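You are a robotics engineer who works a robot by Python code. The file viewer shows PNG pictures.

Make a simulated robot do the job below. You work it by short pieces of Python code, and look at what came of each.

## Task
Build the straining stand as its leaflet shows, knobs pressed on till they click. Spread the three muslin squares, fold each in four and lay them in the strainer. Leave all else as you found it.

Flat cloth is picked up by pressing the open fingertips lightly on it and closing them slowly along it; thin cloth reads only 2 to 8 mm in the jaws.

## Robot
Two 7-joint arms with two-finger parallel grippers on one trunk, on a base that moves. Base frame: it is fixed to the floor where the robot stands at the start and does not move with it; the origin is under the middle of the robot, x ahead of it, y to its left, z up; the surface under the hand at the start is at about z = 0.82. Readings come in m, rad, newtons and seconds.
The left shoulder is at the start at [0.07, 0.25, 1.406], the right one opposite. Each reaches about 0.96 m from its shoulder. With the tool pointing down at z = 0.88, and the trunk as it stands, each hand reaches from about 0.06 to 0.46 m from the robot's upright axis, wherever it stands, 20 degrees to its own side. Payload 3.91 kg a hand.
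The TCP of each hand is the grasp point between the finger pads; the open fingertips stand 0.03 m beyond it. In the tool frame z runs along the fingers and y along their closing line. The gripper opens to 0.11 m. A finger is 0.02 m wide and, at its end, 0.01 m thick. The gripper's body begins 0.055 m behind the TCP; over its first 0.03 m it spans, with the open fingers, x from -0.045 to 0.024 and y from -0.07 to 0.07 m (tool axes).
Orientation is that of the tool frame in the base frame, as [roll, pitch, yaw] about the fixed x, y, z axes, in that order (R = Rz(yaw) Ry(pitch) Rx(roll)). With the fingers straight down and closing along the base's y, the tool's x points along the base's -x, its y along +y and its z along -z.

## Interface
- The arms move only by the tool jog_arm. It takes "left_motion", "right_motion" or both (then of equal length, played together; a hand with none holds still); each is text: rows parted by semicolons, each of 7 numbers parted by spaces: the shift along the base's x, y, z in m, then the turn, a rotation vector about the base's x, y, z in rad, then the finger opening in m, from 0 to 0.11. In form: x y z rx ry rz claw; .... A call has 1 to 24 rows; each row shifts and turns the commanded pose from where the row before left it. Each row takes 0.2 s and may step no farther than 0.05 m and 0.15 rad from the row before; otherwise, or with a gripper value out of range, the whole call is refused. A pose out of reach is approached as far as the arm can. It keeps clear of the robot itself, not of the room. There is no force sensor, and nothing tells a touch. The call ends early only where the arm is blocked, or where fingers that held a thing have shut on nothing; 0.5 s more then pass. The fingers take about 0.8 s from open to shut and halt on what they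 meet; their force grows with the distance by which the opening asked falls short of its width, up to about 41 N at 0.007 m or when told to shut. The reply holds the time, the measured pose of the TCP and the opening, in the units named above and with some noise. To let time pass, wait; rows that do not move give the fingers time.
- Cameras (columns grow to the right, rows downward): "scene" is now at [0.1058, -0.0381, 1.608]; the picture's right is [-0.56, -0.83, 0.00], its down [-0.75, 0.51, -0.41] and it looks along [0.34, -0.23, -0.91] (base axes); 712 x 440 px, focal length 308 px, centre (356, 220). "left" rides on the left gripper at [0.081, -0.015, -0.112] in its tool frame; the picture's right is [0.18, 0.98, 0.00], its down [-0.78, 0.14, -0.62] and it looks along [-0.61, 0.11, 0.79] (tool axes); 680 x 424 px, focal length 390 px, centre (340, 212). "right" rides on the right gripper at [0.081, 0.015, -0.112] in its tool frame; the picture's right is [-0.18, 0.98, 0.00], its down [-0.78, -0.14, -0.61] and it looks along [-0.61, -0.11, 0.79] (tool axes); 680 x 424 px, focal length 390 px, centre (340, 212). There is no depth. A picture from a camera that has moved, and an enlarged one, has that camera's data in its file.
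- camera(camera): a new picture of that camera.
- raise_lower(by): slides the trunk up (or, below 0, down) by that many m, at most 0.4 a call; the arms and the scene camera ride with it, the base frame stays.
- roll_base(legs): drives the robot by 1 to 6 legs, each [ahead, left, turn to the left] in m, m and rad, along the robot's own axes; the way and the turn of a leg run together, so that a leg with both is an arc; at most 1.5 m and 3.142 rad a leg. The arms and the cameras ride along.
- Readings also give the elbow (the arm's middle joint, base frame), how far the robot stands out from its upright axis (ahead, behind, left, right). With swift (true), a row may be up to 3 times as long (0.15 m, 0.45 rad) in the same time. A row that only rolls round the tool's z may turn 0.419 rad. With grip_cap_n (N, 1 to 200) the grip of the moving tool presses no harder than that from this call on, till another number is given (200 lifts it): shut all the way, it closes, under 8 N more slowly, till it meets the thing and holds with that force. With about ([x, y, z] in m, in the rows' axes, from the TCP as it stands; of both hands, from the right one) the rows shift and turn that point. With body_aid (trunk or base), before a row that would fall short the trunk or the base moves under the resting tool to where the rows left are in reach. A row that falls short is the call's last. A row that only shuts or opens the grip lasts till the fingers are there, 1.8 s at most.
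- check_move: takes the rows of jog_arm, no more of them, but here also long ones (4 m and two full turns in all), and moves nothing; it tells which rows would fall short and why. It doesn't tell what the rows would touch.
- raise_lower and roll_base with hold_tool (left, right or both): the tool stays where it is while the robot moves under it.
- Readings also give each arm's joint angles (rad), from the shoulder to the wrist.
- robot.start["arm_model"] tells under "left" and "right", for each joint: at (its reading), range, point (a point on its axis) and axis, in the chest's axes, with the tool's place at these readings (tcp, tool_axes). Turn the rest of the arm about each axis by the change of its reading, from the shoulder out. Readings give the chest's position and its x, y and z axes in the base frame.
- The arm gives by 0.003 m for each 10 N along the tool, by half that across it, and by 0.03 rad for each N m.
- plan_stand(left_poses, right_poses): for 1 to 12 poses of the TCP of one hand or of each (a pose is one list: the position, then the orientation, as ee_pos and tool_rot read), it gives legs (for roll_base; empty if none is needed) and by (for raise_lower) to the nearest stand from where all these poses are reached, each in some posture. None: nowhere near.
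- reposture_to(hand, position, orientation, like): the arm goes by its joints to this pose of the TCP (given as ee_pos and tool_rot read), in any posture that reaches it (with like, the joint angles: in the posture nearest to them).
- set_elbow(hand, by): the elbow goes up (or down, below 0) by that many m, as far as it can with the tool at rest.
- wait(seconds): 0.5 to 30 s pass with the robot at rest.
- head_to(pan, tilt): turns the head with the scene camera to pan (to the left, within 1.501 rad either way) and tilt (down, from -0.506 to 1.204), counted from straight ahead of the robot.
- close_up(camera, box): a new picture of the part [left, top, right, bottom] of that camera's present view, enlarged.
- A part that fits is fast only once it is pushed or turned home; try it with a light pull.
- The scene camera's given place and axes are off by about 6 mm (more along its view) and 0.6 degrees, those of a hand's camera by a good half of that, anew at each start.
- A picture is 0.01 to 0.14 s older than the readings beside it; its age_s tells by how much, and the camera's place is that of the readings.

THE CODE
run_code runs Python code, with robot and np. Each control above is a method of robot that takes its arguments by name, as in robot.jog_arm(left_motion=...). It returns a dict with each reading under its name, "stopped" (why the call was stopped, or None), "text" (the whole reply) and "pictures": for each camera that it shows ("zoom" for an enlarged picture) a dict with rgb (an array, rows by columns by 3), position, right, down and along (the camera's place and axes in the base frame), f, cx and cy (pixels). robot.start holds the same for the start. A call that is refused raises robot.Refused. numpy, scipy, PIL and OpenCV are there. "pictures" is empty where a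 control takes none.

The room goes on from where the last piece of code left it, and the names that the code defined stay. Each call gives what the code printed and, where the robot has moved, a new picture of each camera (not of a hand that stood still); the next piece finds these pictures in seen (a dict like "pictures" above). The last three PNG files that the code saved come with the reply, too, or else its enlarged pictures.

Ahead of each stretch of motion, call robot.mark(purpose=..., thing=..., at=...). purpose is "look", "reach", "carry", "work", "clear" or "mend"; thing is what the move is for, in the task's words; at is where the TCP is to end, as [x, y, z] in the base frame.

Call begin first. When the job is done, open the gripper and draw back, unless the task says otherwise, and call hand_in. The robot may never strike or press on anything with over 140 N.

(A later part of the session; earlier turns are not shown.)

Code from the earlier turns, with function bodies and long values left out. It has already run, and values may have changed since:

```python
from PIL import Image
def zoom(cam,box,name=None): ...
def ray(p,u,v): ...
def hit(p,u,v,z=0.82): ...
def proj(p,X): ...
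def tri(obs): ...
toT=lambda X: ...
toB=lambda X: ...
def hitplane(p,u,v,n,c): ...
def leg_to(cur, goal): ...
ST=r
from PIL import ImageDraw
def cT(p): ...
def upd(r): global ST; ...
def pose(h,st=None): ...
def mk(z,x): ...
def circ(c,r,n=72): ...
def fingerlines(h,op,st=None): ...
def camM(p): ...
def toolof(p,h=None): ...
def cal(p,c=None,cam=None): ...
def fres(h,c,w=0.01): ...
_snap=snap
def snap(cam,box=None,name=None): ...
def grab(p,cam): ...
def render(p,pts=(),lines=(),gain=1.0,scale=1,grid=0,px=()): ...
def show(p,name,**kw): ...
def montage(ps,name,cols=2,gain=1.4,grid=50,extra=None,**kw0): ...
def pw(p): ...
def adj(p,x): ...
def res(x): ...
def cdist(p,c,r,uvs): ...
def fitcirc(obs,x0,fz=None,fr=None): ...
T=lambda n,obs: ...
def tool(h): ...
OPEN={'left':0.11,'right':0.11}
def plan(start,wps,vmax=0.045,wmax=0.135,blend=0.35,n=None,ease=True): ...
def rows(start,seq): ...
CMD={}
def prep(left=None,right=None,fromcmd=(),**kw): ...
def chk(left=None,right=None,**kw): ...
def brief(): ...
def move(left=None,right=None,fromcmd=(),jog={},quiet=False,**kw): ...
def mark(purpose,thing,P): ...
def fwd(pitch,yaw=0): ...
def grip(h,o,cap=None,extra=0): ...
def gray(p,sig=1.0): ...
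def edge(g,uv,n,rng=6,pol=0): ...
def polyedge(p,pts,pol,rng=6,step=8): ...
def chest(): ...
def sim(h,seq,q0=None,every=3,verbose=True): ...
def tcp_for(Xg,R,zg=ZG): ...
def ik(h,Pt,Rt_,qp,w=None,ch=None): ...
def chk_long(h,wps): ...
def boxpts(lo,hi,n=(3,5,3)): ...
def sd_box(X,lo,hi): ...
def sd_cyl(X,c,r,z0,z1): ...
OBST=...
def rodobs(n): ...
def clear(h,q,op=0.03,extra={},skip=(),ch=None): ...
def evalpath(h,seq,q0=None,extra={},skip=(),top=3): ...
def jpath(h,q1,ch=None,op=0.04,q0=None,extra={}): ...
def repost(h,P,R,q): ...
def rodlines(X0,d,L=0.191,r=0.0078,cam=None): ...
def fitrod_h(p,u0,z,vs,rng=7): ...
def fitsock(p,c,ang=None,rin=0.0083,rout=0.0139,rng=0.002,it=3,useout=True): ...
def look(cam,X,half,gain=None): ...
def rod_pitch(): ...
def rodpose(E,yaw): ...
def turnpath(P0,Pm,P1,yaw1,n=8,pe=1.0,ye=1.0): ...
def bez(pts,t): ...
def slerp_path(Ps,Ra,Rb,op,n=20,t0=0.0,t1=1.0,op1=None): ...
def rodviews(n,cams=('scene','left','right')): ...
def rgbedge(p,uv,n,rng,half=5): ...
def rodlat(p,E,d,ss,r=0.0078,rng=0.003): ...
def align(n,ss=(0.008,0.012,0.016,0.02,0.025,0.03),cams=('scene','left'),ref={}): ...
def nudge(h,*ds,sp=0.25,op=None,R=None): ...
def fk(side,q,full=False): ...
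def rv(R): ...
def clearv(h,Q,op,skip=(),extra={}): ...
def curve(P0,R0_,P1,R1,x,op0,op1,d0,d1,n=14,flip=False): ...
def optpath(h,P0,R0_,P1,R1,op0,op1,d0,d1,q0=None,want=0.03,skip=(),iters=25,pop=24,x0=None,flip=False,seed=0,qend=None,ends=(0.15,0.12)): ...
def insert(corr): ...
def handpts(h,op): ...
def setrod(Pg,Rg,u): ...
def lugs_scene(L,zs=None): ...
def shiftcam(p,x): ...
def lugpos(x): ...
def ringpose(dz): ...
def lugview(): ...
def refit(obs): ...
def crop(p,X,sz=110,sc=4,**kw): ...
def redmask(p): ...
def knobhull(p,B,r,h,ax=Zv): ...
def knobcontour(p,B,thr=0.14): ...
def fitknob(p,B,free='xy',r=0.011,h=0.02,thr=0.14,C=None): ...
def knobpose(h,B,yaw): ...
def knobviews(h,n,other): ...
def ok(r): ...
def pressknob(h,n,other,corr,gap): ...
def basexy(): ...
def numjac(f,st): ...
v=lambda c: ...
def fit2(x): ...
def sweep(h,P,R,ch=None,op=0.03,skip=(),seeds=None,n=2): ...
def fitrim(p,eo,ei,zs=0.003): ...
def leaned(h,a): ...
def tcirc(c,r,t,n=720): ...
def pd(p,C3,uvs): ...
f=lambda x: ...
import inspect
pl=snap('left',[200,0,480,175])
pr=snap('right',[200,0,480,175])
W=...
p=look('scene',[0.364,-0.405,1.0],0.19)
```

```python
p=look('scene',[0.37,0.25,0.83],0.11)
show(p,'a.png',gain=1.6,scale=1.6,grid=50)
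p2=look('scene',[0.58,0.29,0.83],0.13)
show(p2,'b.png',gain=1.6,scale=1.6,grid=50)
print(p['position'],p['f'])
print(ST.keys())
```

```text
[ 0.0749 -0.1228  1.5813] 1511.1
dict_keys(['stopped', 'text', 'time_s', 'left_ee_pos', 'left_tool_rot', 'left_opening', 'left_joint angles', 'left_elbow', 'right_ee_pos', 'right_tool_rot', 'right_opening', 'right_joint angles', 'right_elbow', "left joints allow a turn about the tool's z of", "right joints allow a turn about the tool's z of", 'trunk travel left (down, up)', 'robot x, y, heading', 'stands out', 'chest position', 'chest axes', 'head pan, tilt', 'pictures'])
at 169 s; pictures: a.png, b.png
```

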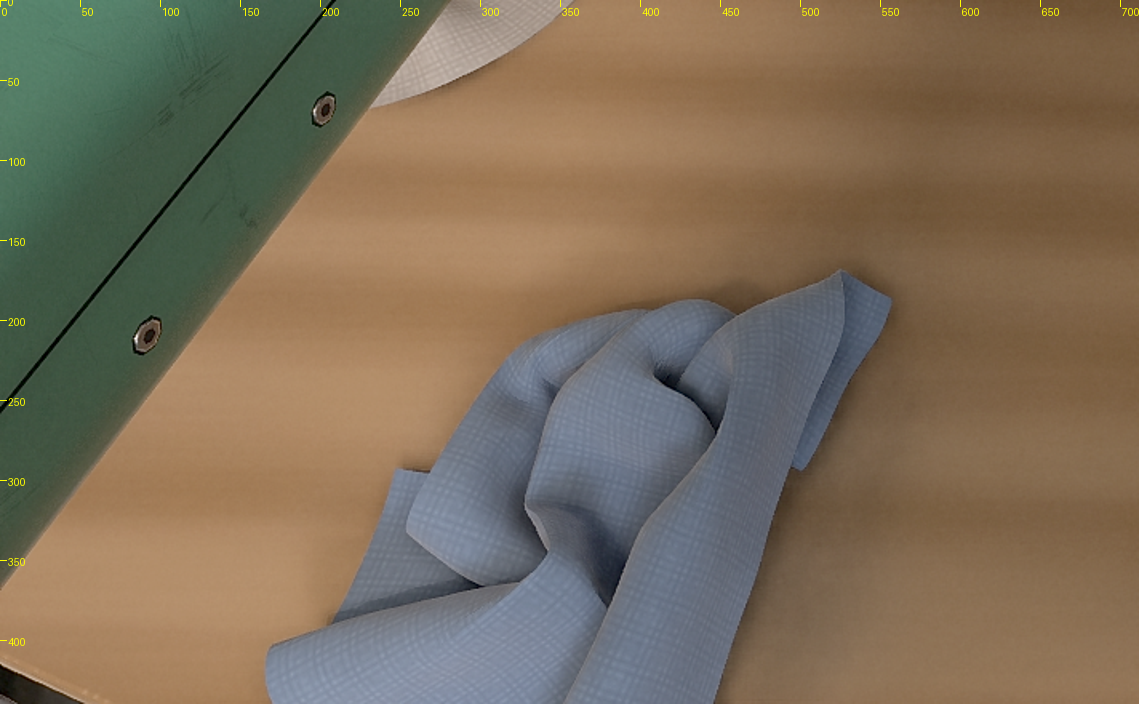

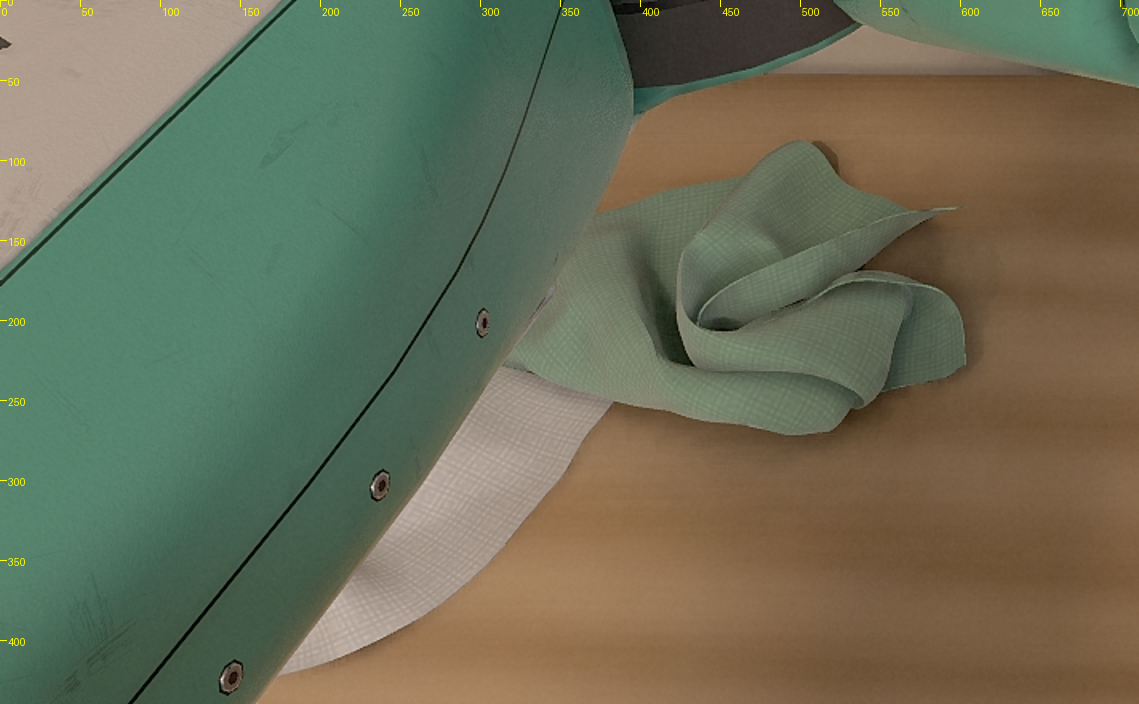

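```python
pB1=snap('scene',[130,320,300,425])
show(pB1,'a.png',gain=1.7,scale=1.8,grid=50)
pG1=p2
for uv in [(0,0),(356,220)]: print(hit(pB1,*uv,0.825))
print(basexy())
```

```text
[0.4205 0.4722 0.825 ]
[0.296 0.21  0.825]
(array([-0.0601, -0.1227]), np.float64(-0.20197416627951364))
at 169 s; pictures: a.png
```

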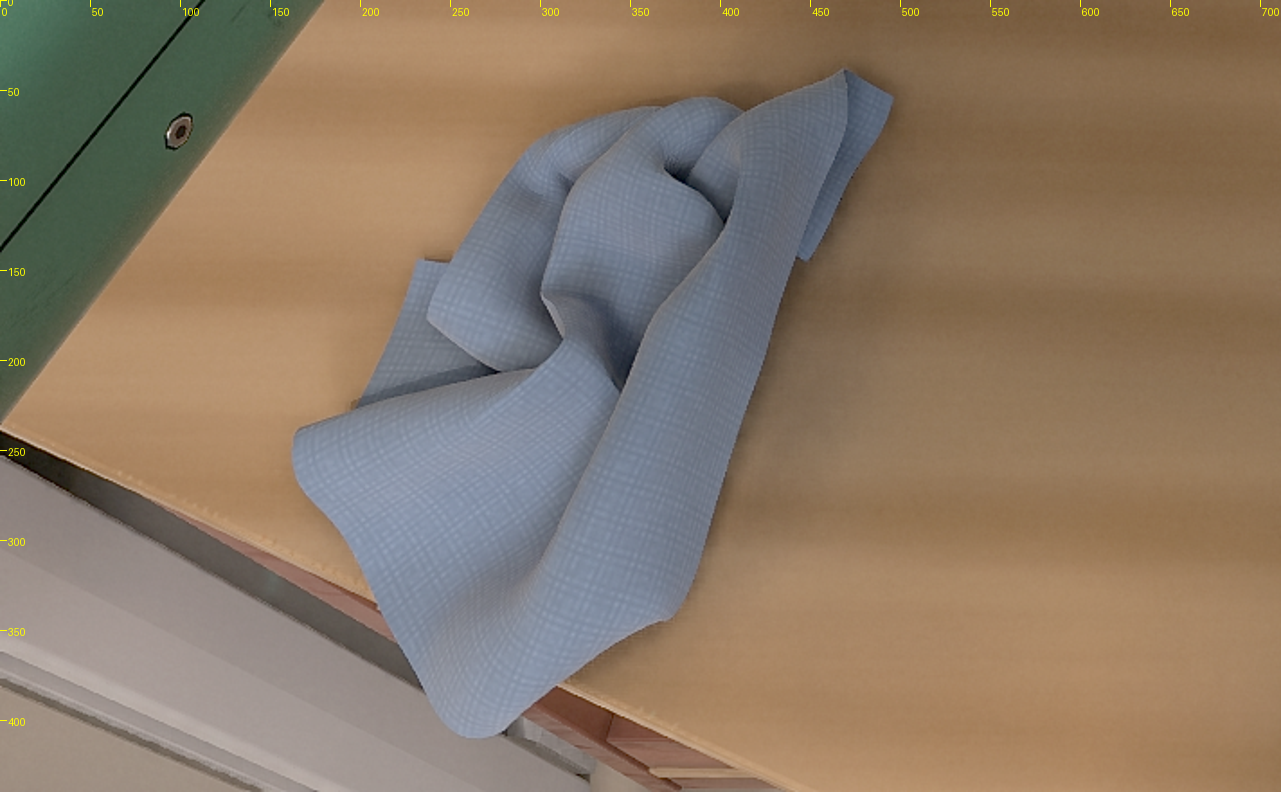

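```python
import cv2
def ortho(p,ub,vb,z=0.822,res=0.001,gain=1.5,grid=0.05,pts=(),lines=(),raw=False):
    nu=int(round((ub[1]-ub[0])/res));nv=int(round((vb[1]-vb[0])/res))
    U=ub[1]-(np.arange(nu)+0.5)*res;V=vb[1]-(np.arange(nv)+0.5)*res
    X=np.stack([U[:,None]+0*V[None,:],0*U[:,None]+V[None,:],np.full((nu,nv),z)],-1).reshape(-1,3)
    uv=proj(p,X).reshape(nu,nv,2).astype(np.float32)
    dep=((X-p['position'])@p['along']).reshape(nu,nv);uv[dep<0.01]=-100
    im=cv2.remap(np.ascontiguousarray(p['rgb']).astype(np.uint8),uv[...,0]-0.5,uv[...,1]-0.5,cv2.INTER_CUBIC)
    if raw: return im
    im=Image.fromarray(np.clip(255*(im/255.)**(1/gain),0,255).astype(np.uint8));d=ImageDraw.Draw(im)
    f=lambda X:((vb[1]-X[1])/res,(ub[1]-X[0])/res)
    if grid:
        for u in np.arange(np.ceil(ub[0]/grid)*grid,ub[1],grid):
            y=(ub[1]-u)/res;d.line([0,y,8,y],fill=(255,255,0));d.text((10,y-5),'%.2f'%u,fill=(255,255,0))
            for v in np.arange(np.ceil(vb[0]/grid)*grid,vb[1],grid):
                x=(vb[1]-v)/res;d.line([x-2,y,x+2,y],fill=(255,255,0));d.line([x,y-2,x,y+2],fill=(255,255,0))
        for v in np.arange(np.ceil(vb[0]/grid)*grid,vb[1],grid):
            x=(vb[1]-v)/res;d.line([x,0,x,8],fill=(255,255,0));d.text((x-10,10),'%.2f'%v,fill=(255,255,0))
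    for X in pts:
        x,y=f(X);d.ellipse([x-3,y-3,x+3,y+3],outline=(255,0,255))
    for L in lines: d.line([f(X) for X in L],fill=(0,255,255))
    return im
p=snap('scene')
ortho(p,(0.15,0.76),(-0.6,0.55)).save('a.png')
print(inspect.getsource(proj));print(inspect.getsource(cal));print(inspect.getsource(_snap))
print(robot.start.keys())
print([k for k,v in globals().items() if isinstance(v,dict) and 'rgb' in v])
```

```text
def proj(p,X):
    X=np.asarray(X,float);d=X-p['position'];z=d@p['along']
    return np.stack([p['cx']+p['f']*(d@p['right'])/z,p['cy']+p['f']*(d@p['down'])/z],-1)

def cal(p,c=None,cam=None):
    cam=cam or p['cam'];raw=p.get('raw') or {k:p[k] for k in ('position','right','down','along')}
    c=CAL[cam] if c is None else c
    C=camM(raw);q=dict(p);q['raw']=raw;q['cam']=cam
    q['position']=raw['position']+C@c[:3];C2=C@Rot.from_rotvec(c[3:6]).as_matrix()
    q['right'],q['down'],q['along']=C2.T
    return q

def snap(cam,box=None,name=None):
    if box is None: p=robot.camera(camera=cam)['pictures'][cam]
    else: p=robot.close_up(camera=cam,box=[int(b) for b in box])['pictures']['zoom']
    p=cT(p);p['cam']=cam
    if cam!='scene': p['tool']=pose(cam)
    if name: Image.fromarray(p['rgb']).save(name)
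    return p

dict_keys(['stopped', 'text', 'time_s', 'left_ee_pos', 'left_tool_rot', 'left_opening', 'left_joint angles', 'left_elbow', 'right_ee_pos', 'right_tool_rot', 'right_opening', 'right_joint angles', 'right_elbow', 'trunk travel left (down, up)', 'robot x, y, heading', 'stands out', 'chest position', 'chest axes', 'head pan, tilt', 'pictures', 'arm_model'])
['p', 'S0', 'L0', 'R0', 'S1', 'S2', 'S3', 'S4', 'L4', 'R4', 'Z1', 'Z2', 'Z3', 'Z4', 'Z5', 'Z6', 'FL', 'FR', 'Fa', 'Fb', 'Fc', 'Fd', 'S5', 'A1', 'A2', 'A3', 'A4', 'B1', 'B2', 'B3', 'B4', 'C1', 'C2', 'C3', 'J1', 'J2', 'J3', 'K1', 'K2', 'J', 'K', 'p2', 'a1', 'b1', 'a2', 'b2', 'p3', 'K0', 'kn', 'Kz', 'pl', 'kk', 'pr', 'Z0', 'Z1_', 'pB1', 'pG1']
at 169 s; pictures: a.png
```

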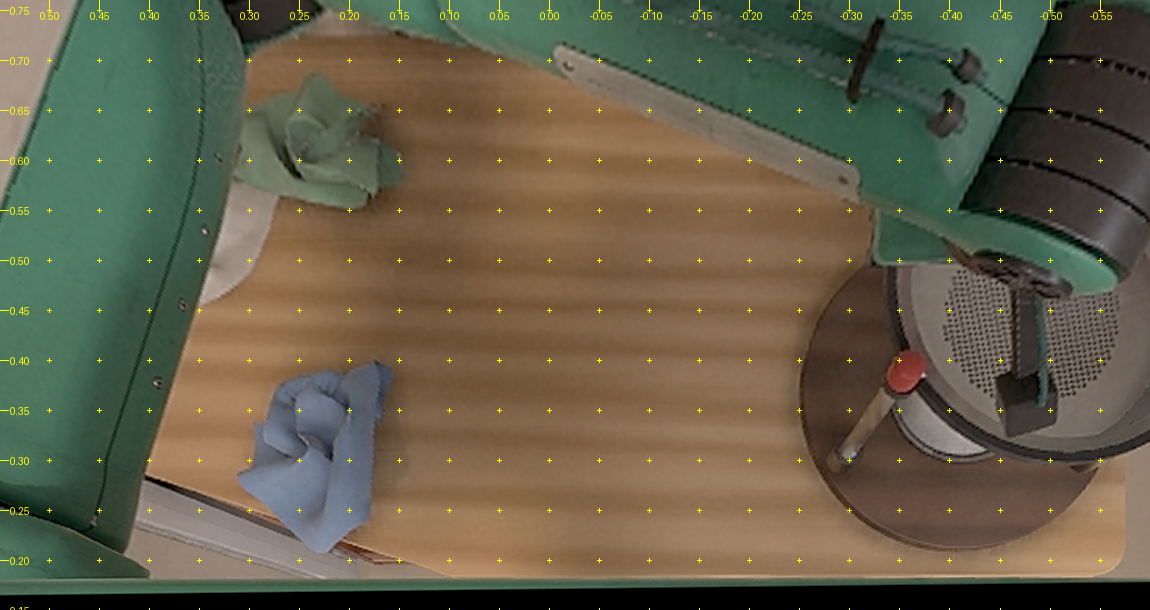

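```python
for k in ['S0','S1','S2','S3','S4','S5','Z1','Z2','Z3','Z4','Z5','Z6','L0','L4','FL','Fa','Fb','Fc','Fd']:
    q=globals()[k]
    try:
        uv=proj(q,[0.32,0.23,0.83]);uv2=proj(q,[0.6,0.23,0.83]);uv3=proj(q,[0.53,0.38,0.83]);print(k,q['position'].round(3),round(q['f']),q['rgb'].shape,uv.round(),uv2.round(),uv3.round(),'raw' in q)
    except Exception as e: print(k,e)
```

```text
S0 [0.107 0.018 1.609] 308 (440, 712, 3) [267. 277.] [267. 183.] [214. 210.] True
S1 [0.138 0.    1.655] 308 (440, 712, 3) [201. 590.] [219. 421.] [142. 473.] True
S2 [ 0.099 -0.052  1.65 ] 308 (440, 712, 3) [ 72. 846.] [ -6. 635.] [-163.  875.] True
S3 [0.101 0.095 1.65 ] 308 (440, 712, 3) [403. 471.] [482. 392.] [420. 363.] True
S4 [ 0.064 -0.151  1.632] 308 (440, 712, 3) [206. 363.] [237. 269.] [180. 288.] True
S5 [ 0.064 -0.151  1.482] 308 (440, 712, 3) [181. 339.] [222. 238.] [156. 259.] True
Z1 [ 0.064 -0.151  1.632] 934 (440, 712, 3) [-444.  253.] [-351.  -34.] [-523.   25.] True
Z2 [ 0.064 -0.151  1.632] 1805 (440, 712, 3) [-1132.   811.] [-952.  257.] [-1285.   372.] True
Z3 [ 0.064 -0.151  1.632] 1003 (440, 712, 3) [-80. 206.] [  21. -102.] [-165.  -38.] True
Z4 [ 0.345 -0.243  1.192] 826 (424, 680, 3) [1912. -147.] [1424.  373.] [1745.  316.] True
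Z5 [ 0.345 -0.243  1.192] 1032 (424, 680, 3) [1855. -343.] [1246.  307.] [1647.  236.] True
Z6 [ 0.064 -0.151  1.632] 1289 (440, 712, 3) [-204.  621.] [-75. 226.] [-313.  308.] True
L0 [0.411 0.108 1.192] 390 (424, 680, 3) [543. -85.] [322. 173.] [465. 199.] True
L4 [ 0.345 -0.243  1.192] 390 (424, 680, 3) [902.   1.] [672. 246.] [823. 219.] True
FL [ 0.345 -0.242  1.191] 616 (424, 680, 3) [1219.  -84.] [852. 301.] [1091.  260.] False
Fa [ 0.345 -0.242  1.191] 1892 (424, 680, 3) [3695. -472.] [2569.  712.] [3302.  586.] False
Fb [ 0.345 -0.242  1.191] 1892 (424, 680, 3) [2384. -690.] [1257.  493.] [1990.  368.] False
Fc [ 0.172 -0.618  1.084] 1892 (424, 680, 3) [ 9271. -1165.] [5749.  652.] [7461.  248.] False
Fd [ 0.172 -0.618  1.084] 1892 (424, 680, 3) [7717. -922.] [4195.  895.] [5907.  491.] False
at 169 s; pictures: none, as the robot has not moved
```

```python
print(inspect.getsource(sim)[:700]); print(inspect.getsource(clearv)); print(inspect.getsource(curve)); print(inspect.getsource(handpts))
def cylf(c,r,z0,z1):
    def f(X):
        dr=np.linalg.norm(X[...,:2]-np.array(c),axis=-1)-r;dz=np.maximum(z0-X[...,2],X[...,2]-z1)
        return np.where((dr>0)&(dz>0),np.hypot(dr,dz),np.maximum(dr,dz))
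    return f
OBST['strainer']=cylf((0.3635,-0.405),0.125,0.984,1.04)
_chest=chest
SHIFT=np.zeros(3)
def chest():
    c,A=_chest();return c+SHIFT,A
SHIFT=np.array([0,0.085,0.])
V=lambda hd:fwd(0,hd)
def tour(h,wps,start=None,q0=None,skip=('table',)):
    P,R=start or tool(h);P=P+(SHIFT if start is None else 0);q=q0
    for w in wps:
        seq=plan((P,R,0.03),[(np.array(w[0]),w[1],0.03)])
        print(h,np.round(w[0],2),end='');q=evalpath(h,seq,q,skip=skip,top=2);P,R=np.array(w[0]),w[1]
    return q
tour('left',[((0.36,0.0,1.1),V(-30)),((0.39,0.16,0.85),V(-180)),((0.4,0.12,1.13),V(-90)),((0.5,0.12,1.1),V(-90)),((0.27,0.12,0.85),V(-90)),((0.5,0.12,0.86),V(-90)),((0.6,0.2,0.87),V(-90)),((0.5,0.38,0.87),V(-90))])
tour('right',[((0.3,-0.15,1.14),V(20)),((0.25,0.17,0.85),V(0)),((0.4,-0.12,1.13),V(90)),((0.5,-0.12,1.1),V(90)),((0.27,-0.12,0.85),V(90)),((0.5,-0.12,0.86),V(90)),((0.45,-0.12,0.85),V(0)),((0.45,0.12,0.86),V(0)),((0.4,0.0,1.22),V(0)),((0.365,-0.40,1.22),V(0)),((0.365,-0.35,1.03),V(0))],skip=('table','strainer'))
```

```text
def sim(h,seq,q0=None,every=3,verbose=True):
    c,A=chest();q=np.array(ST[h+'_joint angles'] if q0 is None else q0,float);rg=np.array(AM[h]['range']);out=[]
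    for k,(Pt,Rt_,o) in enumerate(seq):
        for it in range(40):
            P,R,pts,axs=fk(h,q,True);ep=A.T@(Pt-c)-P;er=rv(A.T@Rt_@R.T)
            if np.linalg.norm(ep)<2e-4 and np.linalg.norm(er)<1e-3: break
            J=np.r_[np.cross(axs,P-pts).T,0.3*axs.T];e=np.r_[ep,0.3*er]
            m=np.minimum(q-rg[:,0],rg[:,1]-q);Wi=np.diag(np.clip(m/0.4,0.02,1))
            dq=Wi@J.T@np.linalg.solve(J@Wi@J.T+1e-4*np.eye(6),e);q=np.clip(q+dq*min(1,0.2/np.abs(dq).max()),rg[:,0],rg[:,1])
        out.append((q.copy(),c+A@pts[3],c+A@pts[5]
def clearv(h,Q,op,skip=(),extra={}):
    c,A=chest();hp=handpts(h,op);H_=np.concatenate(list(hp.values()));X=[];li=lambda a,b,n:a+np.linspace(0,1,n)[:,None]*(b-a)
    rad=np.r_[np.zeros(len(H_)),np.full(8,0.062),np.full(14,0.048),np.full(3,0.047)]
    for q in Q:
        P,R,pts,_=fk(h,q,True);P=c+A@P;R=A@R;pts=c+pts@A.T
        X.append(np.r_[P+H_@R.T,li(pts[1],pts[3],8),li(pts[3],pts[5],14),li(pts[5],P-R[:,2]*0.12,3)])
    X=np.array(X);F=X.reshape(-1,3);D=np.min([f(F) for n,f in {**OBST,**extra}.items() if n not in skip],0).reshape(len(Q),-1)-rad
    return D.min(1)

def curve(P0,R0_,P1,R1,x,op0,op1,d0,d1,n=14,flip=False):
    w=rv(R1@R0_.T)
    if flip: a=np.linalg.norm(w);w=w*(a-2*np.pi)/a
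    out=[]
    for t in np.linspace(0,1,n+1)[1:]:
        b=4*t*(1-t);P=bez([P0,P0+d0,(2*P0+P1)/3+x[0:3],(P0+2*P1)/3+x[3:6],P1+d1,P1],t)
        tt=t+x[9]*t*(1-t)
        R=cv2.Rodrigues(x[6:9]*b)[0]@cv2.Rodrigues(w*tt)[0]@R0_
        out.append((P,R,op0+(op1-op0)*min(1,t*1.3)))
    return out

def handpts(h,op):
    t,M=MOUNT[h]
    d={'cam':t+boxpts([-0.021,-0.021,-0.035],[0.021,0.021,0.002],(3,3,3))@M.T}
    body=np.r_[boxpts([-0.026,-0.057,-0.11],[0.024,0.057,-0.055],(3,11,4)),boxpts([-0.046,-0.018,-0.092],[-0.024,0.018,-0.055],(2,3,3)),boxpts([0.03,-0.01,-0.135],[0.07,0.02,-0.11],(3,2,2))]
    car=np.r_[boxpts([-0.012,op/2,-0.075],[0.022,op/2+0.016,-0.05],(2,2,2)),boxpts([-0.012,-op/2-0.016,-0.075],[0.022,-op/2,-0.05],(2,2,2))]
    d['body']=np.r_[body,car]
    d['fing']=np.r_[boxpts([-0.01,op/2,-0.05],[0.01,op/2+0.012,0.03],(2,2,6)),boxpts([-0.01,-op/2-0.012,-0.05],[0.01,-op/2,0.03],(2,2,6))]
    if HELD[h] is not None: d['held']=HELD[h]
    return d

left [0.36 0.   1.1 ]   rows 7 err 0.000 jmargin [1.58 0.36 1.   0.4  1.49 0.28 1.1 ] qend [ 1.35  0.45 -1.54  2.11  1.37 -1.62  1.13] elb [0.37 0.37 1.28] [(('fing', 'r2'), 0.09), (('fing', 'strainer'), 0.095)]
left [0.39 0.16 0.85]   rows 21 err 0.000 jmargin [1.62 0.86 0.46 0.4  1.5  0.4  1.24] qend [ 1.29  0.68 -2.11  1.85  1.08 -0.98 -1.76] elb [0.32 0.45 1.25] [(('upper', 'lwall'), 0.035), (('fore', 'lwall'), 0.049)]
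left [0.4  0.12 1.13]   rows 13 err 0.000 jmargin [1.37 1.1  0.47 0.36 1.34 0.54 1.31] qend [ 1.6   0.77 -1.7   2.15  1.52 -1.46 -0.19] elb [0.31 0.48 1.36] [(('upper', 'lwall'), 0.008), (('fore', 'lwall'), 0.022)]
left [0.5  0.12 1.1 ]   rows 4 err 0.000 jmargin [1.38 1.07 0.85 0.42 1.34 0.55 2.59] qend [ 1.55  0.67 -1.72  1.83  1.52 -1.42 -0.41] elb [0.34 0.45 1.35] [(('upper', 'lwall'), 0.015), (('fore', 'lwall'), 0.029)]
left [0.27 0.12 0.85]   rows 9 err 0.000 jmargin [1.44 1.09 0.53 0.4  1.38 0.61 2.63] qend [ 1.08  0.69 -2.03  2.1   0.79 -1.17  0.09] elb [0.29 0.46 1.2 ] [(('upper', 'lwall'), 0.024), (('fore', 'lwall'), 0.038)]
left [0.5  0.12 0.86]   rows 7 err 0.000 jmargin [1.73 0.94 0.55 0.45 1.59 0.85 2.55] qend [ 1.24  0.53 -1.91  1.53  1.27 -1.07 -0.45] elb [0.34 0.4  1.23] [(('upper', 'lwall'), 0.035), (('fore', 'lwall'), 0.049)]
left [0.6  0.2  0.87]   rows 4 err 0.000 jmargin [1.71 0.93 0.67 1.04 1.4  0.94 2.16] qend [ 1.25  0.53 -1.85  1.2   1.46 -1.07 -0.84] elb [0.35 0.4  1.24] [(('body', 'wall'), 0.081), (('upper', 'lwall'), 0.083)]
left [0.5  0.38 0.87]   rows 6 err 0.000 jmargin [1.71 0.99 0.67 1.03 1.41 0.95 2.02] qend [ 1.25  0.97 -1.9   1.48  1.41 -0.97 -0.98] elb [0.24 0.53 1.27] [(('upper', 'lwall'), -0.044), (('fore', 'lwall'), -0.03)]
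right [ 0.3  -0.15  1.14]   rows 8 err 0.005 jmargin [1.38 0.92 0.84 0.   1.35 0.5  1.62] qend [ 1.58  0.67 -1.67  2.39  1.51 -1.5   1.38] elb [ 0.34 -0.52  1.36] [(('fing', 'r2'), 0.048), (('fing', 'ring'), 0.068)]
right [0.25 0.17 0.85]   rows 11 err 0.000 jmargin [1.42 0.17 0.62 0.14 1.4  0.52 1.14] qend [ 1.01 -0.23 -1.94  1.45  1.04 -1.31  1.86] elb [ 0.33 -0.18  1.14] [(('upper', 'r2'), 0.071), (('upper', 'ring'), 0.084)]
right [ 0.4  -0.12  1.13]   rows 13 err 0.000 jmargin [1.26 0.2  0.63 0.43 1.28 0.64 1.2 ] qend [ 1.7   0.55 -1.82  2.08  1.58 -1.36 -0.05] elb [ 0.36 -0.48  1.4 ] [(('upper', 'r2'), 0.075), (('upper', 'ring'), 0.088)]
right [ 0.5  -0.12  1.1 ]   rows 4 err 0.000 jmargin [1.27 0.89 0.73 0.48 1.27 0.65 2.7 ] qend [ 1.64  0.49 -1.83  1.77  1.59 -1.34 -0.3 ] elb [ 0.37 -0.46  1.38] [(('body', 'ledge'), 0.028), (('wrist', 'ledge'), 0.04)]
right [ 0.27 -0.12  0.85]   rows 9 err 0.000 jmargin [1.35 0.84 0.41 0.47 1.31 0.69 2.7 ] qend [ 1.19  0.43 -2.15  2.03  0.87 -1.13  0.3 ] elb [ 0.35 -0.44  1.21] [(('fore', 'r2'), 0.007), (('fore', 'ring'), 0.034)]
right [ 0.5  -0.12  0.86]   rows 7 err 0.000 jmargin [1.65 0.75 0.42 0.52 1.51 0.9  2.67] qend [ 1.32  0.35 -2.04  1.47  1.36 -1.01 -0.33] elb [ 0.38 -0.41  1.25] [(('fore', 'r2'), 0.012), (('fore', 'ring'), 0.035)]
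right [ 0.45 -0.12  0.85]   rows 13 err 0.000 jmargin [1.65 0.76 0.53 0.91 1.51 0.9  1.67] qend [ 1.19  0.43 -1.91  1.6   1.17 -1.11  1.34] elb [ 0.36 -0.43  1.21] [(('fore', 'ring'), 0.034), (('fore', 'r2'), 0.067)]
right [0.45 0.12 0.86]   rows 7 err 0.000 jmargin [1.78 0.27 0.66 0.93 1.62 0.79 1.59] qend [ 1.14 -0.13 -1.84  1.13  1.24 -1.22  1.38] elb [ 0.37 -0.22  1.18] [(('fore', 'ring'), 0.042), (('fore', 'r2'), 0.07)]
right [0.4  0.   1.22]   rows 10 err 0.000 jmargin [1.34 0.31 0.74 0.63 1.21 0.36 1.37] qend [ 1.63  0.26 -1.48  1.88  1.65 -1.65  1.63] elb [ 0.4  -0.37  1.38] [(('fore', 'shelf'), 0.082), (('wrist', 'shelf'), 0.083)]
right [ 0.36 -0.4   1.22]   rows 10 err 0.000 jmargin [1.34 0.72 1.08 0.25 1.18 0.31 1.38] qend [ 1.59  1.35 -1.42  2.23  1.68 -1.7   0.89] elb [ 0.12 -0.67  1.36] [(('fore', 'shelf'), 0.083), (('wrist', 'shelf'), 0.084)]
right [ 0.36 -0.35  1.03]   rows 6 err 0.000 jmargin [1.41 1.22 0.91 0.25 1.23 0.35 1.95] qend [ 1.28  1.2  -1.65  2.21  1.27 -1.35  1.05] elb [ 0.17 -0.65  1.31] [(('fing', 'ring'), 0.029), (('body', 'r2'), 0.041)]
at 169 s; pictures: none, as the robot has not moved
```

```python
SHIFT=np.array([0,0.0,0.])
tour('left',[((0.36,0.0,1.1),V(-30)),((0.25,0.18,0.85),V(-60)),((0.5,-0.05,1.2),V(-45)),((0.27,0.17,0.85),V(-45)),((0.27,0.17,0.85),V(-90)),((0.4,0.17,0.97),V(-90)),((0.5,0.17,0.86),V(-90)),((0.45,0.17,0.85),V(0)),((0.45,-0.06,0.86),V(0)),((0.6,0.2,0.87),V(-90)),((0.5,0.38,0.87),V(-90))])
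tour('right',[((0.33,-0.3,1.16),V(20)),((0.33,-0.15,1.14),V(50)),((0.27,-0.07,0.85),V(90)),((0.4,-0.07,1.13),V(90)),((0.5,-0.07,1.05),V(90)),((0.27,-0.07,0.85),V(90)),((0.5,-0.07,0.86),V(90)),((0.45,-0.07,0.85),V(0)),((0.4,-0.1,1.22),V(0)),((0.365,-0.40,1.22),V(0)),((0.365,-0.35,1.03),V(0))],skip=('table','strainer'))
```

```text
left [0.36 0.   1.1 ]   rows 8 err 0.000 jmargin [1.58 0.37 1.   0.29 1.48 0.27 1.09] qend [ 1.36  0.69 -1.54  2.22  1.38 -1.58  1.  ] elb [0.32 0.37 1.29] [(('fing', 'r2'), 0.058), (('fing', 'strainer'), 0.064)]
left [0.25 0.18 0.85]   rows 9 err 0.000 jmargin [1.63 1.13 0.62 0.21 1.53 0.45 2.05] qend [ 0.97  1.12 -1.95  2.16  0.74 -1.04  0.29] elb [0.16 0.48 1.24] [(('upper', 'lwall'), 0.008), (('fore', 'lwall'), 0.022)]
left [ 0.5  -0.05  1.2 ]   rows 12 err 0.000 jmargin [1.39 0.88 0.64 0.29 1.27 0.35 2.51] qend [ 1.57  0.48 -1.49  1.76  1.59 -1.66  0.49] elb [0.37 0.3  1.36] [(('upper', 'lwall'), 0.012), (('fore', 'lwall'), 0.026)]
left [0.27 0.17 0.85]   rows 12 err 0.000 jmargin [1.42 0.92 0.66 0.33 1.29 0.37 2.45] qend [ 0.97  1.08 -1.9   2.13  0.78 -1.06  0.53] elb [0.18 0.47 1.23] [(('upper', 'lwall'), 0.016), (('fore', 'lwall'), 0.03)]
left [0.27 0.17 0.85]   rows 7 err 0.000 jmargin [1.88 1.45 0.51 0.39 2.08 0.95 2.54] qend [ 1.09  1.05 -2.05  2.13  0.79 -1.01 -0.2 ] elb [0.2  0.47 1.25] [(('upper', 'lwall'), 0.017), (('fore', 'lwall'), 0.031)]
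left [0.4  0.17 0.97]   rows 5 err 0.000 jmargin [1.57 1.43 0.53 0.39 1.62 0.83 2.52] qend [ 1.39  1.03 -1.92  2.04  1.24 -1.17 -0.48] elb [0.23 0.46 1.31] [(('upper', 'lwall'), 0.02), (('fore', 'lwall'), 0.034)]
left [0.5  0.17 0.86]   rows 5 err 0.000 jmargin [1.59 1.18 0.64 0.53 1.55 0.86 2.32] qend [ 1.25  0.78 -1.92  1.55  1.31 -1.   -0.68] elb [0.29 0.4  1.25] [(('upper', 'lwall'), 0.034), (('fore', 'lwall'), 0.048)]
left [0.45 0.17 0.85]   rows 13 err 0.000 jmargin [1.73 1.19 0.65 0.83 1.56 0.95 2.04] qend [ 1.11  0.87 -1.79  1.69  1.16 -1.06  0.96] elb [0.25 0.42 1.23] [(('upper', 'lwall'), 0.067), (('fore', 'lwall'), 0.081)]
left [ 0.45 -0.06  0.86]   rows 7 err 0.000 jmargin [1.86 0.81 0.78 0.82 1.72 0.77 1.69] qend [ 1.1   0.41 -1.76  1.6   1.1  -1.23  1.31] elb [0.34 0.27 1.18] [(('upper', 'lwall'), 0.077), (('fore', 'lwall'), 0.091)]
left [0.6  0.2  0.87]   rows 13 err 0.000 jmargin [1.72 0.83 0.73 0.92 1.37 0.79 1.79] qend [ 1.24  0.66 -1.83  1.18  1.49 -1.05 -1.  ] elb [0.32 0.36 1.24] [(('fore', 'ledge'), 0.076), (('wrist', 'ledge'), 0.077)]
left [0.5  0.38 0.87]   rows 6 err 0.000 jmargin [1.73 1.11 0.72 1.15 1.36 0.96 1.78] qend [ 1.21  1.05 -1.85  1.36  1.5  -0.96 -1.22] elb [0.21 0.47 1.27] [(('upper', 'lwall'), 0.022), (('fore', 'lwall'), 0.036)]
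right [ 0.33 -0.3   1.16]   rows 7 err 0.000 jmargin [1.33 0.92 0.84 0.03 1.29 0.49 1.85] qend [ 1.63  0.88 -1.66  2.38  1.57 -1.52  1.15] elb [ 0.28 -0.67  1.37] [(('fing', 'r3'), 0.058), (('fing', 'ring'), 0.065)]
right [ 0.33 -0.15  1.14]   rows 5 err 0.000 jmargin [1.34 0.82 0.9  0.15 1.3  0.5  1.87] qend [ 1.59  0.42 -1.66  2.19  1.53 -1.49  0.9 ] elb [ 0.39 -0.52  1.36] [(('fing', 'r2'), 0.068), (('fing', 'ring'), 0.085)]
right [ 0.27 -0.07  0.85]   rows 8 err 0.000 jmargin [1.41 0.49 0.47 0.33 1.38 0.54 2.13] qend [ 1.18  0.09 -2.1   1.81  1.01 -1.17  0.38] elb [ 0.38 -0.39  1.19] [(('fore', 'r2'), 0.028), (('fore', 'ring'), 0.046)]
right [ 0.4  -0.07  1.13]   rows 8 err 0.000 jmargin [1.34 0.5  0.5  0.59 1.28 0.58 2.64] qend [ 1.63  0.21 -1.72  1.86  1.58 -1.42  0.07] elb [ 0.41 -0.44  1.37] [(('fore', 'r2'), 0.045), (('fore', 'ring'), 0.062)]
right [ 0.5  -0.07  1.05]   rows 4 err 0.000 jmargin [1.36 0.57 0.78 0.71 1.3  0.6  2.8 ] qend [ 1.51  0.17 -1.79  1.52  1.52 -1.34 -0.2 ] elb [ 0.41 -0.42  1.33] [(('body', 'ledge'), 0.029), (('wrist', 'ledge'), 0.038)]
right [ 0.27 -0.07  0.85]   rows 8 err 0.000 jmargin [1.48 0.49 0.47 0.7  1.37 0.69 2.63] qend [ 1.18  0.09 -2.09  1.81  1.01 -1.18  0.37] elb [ 0.38 -0.39  1.19] [(('fore', 'r2'), 0.027), (('fore', 'ring'), 0.046)]
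right [ 0.5  -0.07  0.86]   rows 7 err 0.000 jmargin [1.71 0.47 0.49 0.74 1.48 0.85 2.68] qend [ 1.26  0.06 -1.96  1.24  1.38 -1.09 -0.28] elb [ 0.39 -0.38  1.22] [(('fore', 'r2'), 0.033), (('fore', 'ring'), 0.047)]
right [ 0.45 -0.07  0.85]   rows 13 err 0.000 jmargin [1.71 0.47 0.61 1.13 1.49 0.83 1.6 ] qend [ 1.16  0.12 -1.87  1.39  1.2  -1.17  1.4 ] elb [ 0.38 -0.4   1.19] [(('fore', 'ring'), 0.043), (('fore', 'r2'), 0.072)]
right [ 0.4  -0.1   1.22]   rows 10 err 0.000 jmargin [1.31 0.54 0.7  0.6  1.19 0.38 1.38] qend [ 1.66  0.3  -1.51  1.91  1.67 -1.62  1.62] elb [ 0.4  -0.47  1.39] [(('fore', 'ring'), 0.057), (('fore', 'shelf'), 0.082)]
right [ 0.36 -0.4   1.22]   rows 8 err 0.000 jmargin [1.31 0.76 1.06 0.23 1.16 0.33 1.39] qend [ 1.64  1.14 -1.47  2.28  1.7  -1.67  1.15] elb [ 0.2  -0.73  1.37] [(('fore', 'shelf'), 0.083), (('wrist', 'shelf'), 0.084)]
right [ 0.36 -0.35  1.03]   rows 6 err 0.000 jmargin [1.36 1.38 0.87 0.22 1.21 0.37 1.72] qend [ 1.31  0.98 -1.7   2.22  1.25 -1.39  1.28] elb [ 0.24 -0.69  1.29] [(('fing', 'ring'), 0.029), (('body', 'r2'), 0.041)]
at 169 s; pictures: none, as the robot has not moved
```

```python
sd=((0.1,0),(0.3,-0.6),(0.4,-1.0),(0.4,-1.4),(0.5,-2.0),(0.5,-2.35))
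for P in [(0.27,0.17,0.85),(0.5,0.17,0.86),(0.5,0.38,0.87),(0.4,0.05,1.2)]:
    print('L',P);sweep('left',np.array(P),V(-90),skip=('table',),seeds=sd)
for P in [(0.27,-0.07,0.85),(0.5,-0.07,0.86)]:
    print('R',P);sweep('right',np.array(P),V(90),skip=('table',),seeds=sd)
```

```text
L (0.27, 0.17, 0.85)
   [-0.32  0.18  0.    2.13  0.18 -1.8  -1.48] [-0.09  0.2   0.98] 0.0 [(0.208, 'cam', 'handle'), (0.258, 'cam', 'lwall')]
   [-0.09  0.86 -0.59  2.13  0.61 -1.5  -0.78] [0.   0.42 1.08] 0.0 [(0.047, 'upper', 'handle'), (0.061, 'fore', 'handle')]
   [ 0.21  1.03 -1.    2.13  0.71 -1.33 -0.57] [0.07 0.46 1.14] 0.0 [(0.012, 'upper', 'handle'), (0.026, 'upper', 'lwall')]
   [ 0.55  1.09 -1.4   2.13  0.75 -1.21 -0.42] [0.12 0.47 1.19] 0.0 [(0.013, 'upper', 'lwall'), (0.027, 'fore', 'lwall')]
   [ 1.04  1.07 -1.99  2.13  0.79 -1.03 -0.23] [0.19 0.47 1.24] 0.0 [(0.019, 'upper', 'lwall'), (0.033, 'fore', 'lwall')]
   [ 1.33  0.96 -2.35  2.13  0.78 -0.89 -0.05] [0.24 0.45 1.28] 0.0 [(0.04, 'upper', 'lwall'), (0.054, 'fore', 'lwall')]
L (0.5, 0.17, 0.86)
   [ 0.27  0.1  -0.    1.55  0.1  -1.82 -1.57] [0.14 0.17 0.98] 0.0 [(0.13, 'fore', 'ledge'), (0.131, 'wrist', 'ledge')]
   [ 0.42  0.56 -0.6   1.55  0.68 -1.62 -1.09] [0.17 0.33 1.05] 0.0 [(0.107, 'upper', 'handle'), (0.121, 'fore', 'handle')]
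   [ 0.64  0.73 -1.    1.55  0.93 -1.43 -0.91] [0.2  0.38 1.11] 0.0 [(0.06, 'upper', 'handle'), (0.074, 'fore', 'handle')]
   [ 0.9   0.8  -1.4   1.55  1.1  -1.25 -0.79] [0.24 0.4  1.18] 0.0 [(0.075, 'upper', 'handle'), (0.085, 'upper', 'lwall')]
   [ 1.3   0.77 -2.    1.55  1.35 -0.96 -0.67] [0.3  0.39 1.27] 0.0 [(0.095, 'upper', 'lwall'), (0.109, 'fore', 'lwall')]
   [ 1.51  0.66 -2.35  1.55  1.52 -0.75 -0.63] [0.33 0.36 1.32] 0.0 [(0.127, 'upper', 'lwall'), (0.13, 'fore', 'ledge')]
L (0.5, 0.38, 0.87)
   [ 0.31  0.52  0.01  1.36  0.5  -1.7  -1.69] [0.13 0.33 1.03] 0.0 [(0.048, 'cam', 'lwall'), (0.1, 'body', 'lwall')]
   [ 0.45  0.88 -0.6   1.36  0.98 -1.42 -1.39] [0.14 0.43 1.13] 0.0 [(0.022, 'upper', 'handle'), (0.036, 'fore', 'handle')]
   [ 0.66  1.01 -1.    1.36  1.18 -1.26 -1.3 ] [0.16 0.46 1.18] 0.0 [(0.031, 'upper', 'lwall'), (0.045, 'fore', 'lwall')]
   [ 0.92  1.06 -1.4   1.36  1.33 -1.11 -1.25] [0.18 0.47 1.23] 0.0 [(0.021, 'upper', 'lwall'), (0.035, 'fore', 'lwall')]
   [ 1.31  1.03 -2.    1.36  1.57 -0.9  -1.21] [0.22 0.46 1.29] 0.0 [(0.026, 'upper', 'lwall'), (0.04, 'fore', 'lwall')]
   [ 1.51  0.95 -2.35  1.36  1.75 -0.76 -1.23] [0.25 0.45 1.33] 0.0 [(0.041, 'upper', 'lwall'), (0.048, 'cam', 'lwall')]
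L (0.4, 0.05, 1.2)
   [ 1.17  0.71 -0.99  2.16  1.48 -1.99 -0.23] [0.3  0.38 1.24] 0.06 [(0.101, 'fore', 'shelf'), (0.102, 'wrist', 'shelf')]
   [ 1.17  0.71 -0.99  2.16  1.48 -1.99 -0.23] [0.3  0.38 1.24] 0.03 [(0.101, 'fore', 'shelf'), (0.102, 'wrist', 'shelf')]
   [ 1.17  0.71 -1.    2.16  1.48 -1.99 -0.23] [0.3  0.38 1.24] 0.0 [(0.101, 'fore', 'shelf'), (0.102, 'wrist', 'shelf')]
   [ 1.51  0.81 -1.4   2.16  1.61 -1.7  -0.22] [0.3  0.4  1.34] 0.0 [(0.084, 'upper', 'lwall'), (0.098, 'fore', 'lwall')]
   [ 2.03  0.76 -2.    2.16  1.79 -1.31 -0.27] [0.29 0.39 1.48] 0.0 [(0.092, 'fore', 'shelf'), (0.098, 'upper', 'lwall')]
   [ 2.32  0.6  -2.35  2.16  1.96 -1.03 -0.36] [0.27 0.34 1.57] 0.0 [(0.074, 'fore', 'shelf'), (0.102, 'wrist', 'shelf')]
R (0.27, -0.07, 0.85)
   [-0.27 -0.38 -0.52  1.81 -0.47 -1.74 -1.19] [-0.07 -0.21  1.  ] 0.02 [(0.09, 'cam', 'r2'), (0.108, 'cam', 'strainer')]
   [-0.18 -0.26 -0.62  1.81 -0.32 -1.8  -1.04] [-0.04 -0.26  0.97] 0.0 [(0.091, 'cam', 'r2'), (0.108, 'cam', 'strainer')]
   [ 0.16  0.07 -1.01  1.81  0.18 -1.84 -0.52] [ 0.09 -0.38  0.96] 0.0 [(0.074, 'fore', 'r2'), (0.078, 'fore', 'strainer')]
   [ 0.53  0.21 -1.4   1.81  0.56 -1.68 -0.12] [ 0.21 -0.44  1.02] 0.0 [(-0.036, 'upper', 'ring'), (-0.035, 'upper', 'strainer')]
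   [ 1.09  0.14 -2.    1.81  0.96 -1.27  0.31] [ 0.36 -0.41  1.16] 0.0 [(0.007, 'fore', 'r2'), (0.026, 'fore', 'strainer')]
   [ 1.38 -0.06 -2.32  1.81  1.14 -0.93  0.52] [ 0.4  -0.33  1.27] 0.0 [(0.076, 'fore', 'r2'), (0.091, 'cam', 'r2')]
R (0.5, -0.07, 0.86)
   [ 0.37 -0.38 -0.3   1.24 -0.23 -1.71 -1.17] [ 0.16 -0.22  1.02] 0.01 [(0.058, 'fore', 'r2'), (0.076, 'fore', 'ring')]
   [ 0.47 -0.18 -0.61  1.24  0.13 -1.72 -0.93] [ 0.2  -0.29  1.01] 0.0 [(-0.006, 'fore', 'r2'), (0.009, 'upper', 'ring')]
   [ 0.67  0.01 -1.    1.24  0.56 -1.62 -0.65] [ 0.27 -0.36  1.05] 0.0 [(-0.055, 'upper', 'strainer'), (-0.049, 'upper', 'ring')]
   [ 0.91  0.1  -1.4   1.24  0.92 -1.44 -0.44] [ 0.33 -0.39  1.11] 0.0 [(0.003, 'fore', 'strainer'), (0.004, 'fore', 'ring')]
   [ 1.28  0.06 -2.    1.24  1.41 -1.07 -0.28] [ 0.39 -0.38  1.23] 0.0 [(0.076, 'fore', 'strainer'), (0.078, 'fore', 'ring')]
   [ 1.47 -0.08 -2.34  1.24  1.74 -0.82 -0.28] [ 0.41 -0.33  1.3 ] 0.0 [(0.073, 'fore', 'ledge'), (0.098, 'wrist', 'ledge')]
at 169 s; pictures: none, as the robot has not moved
```

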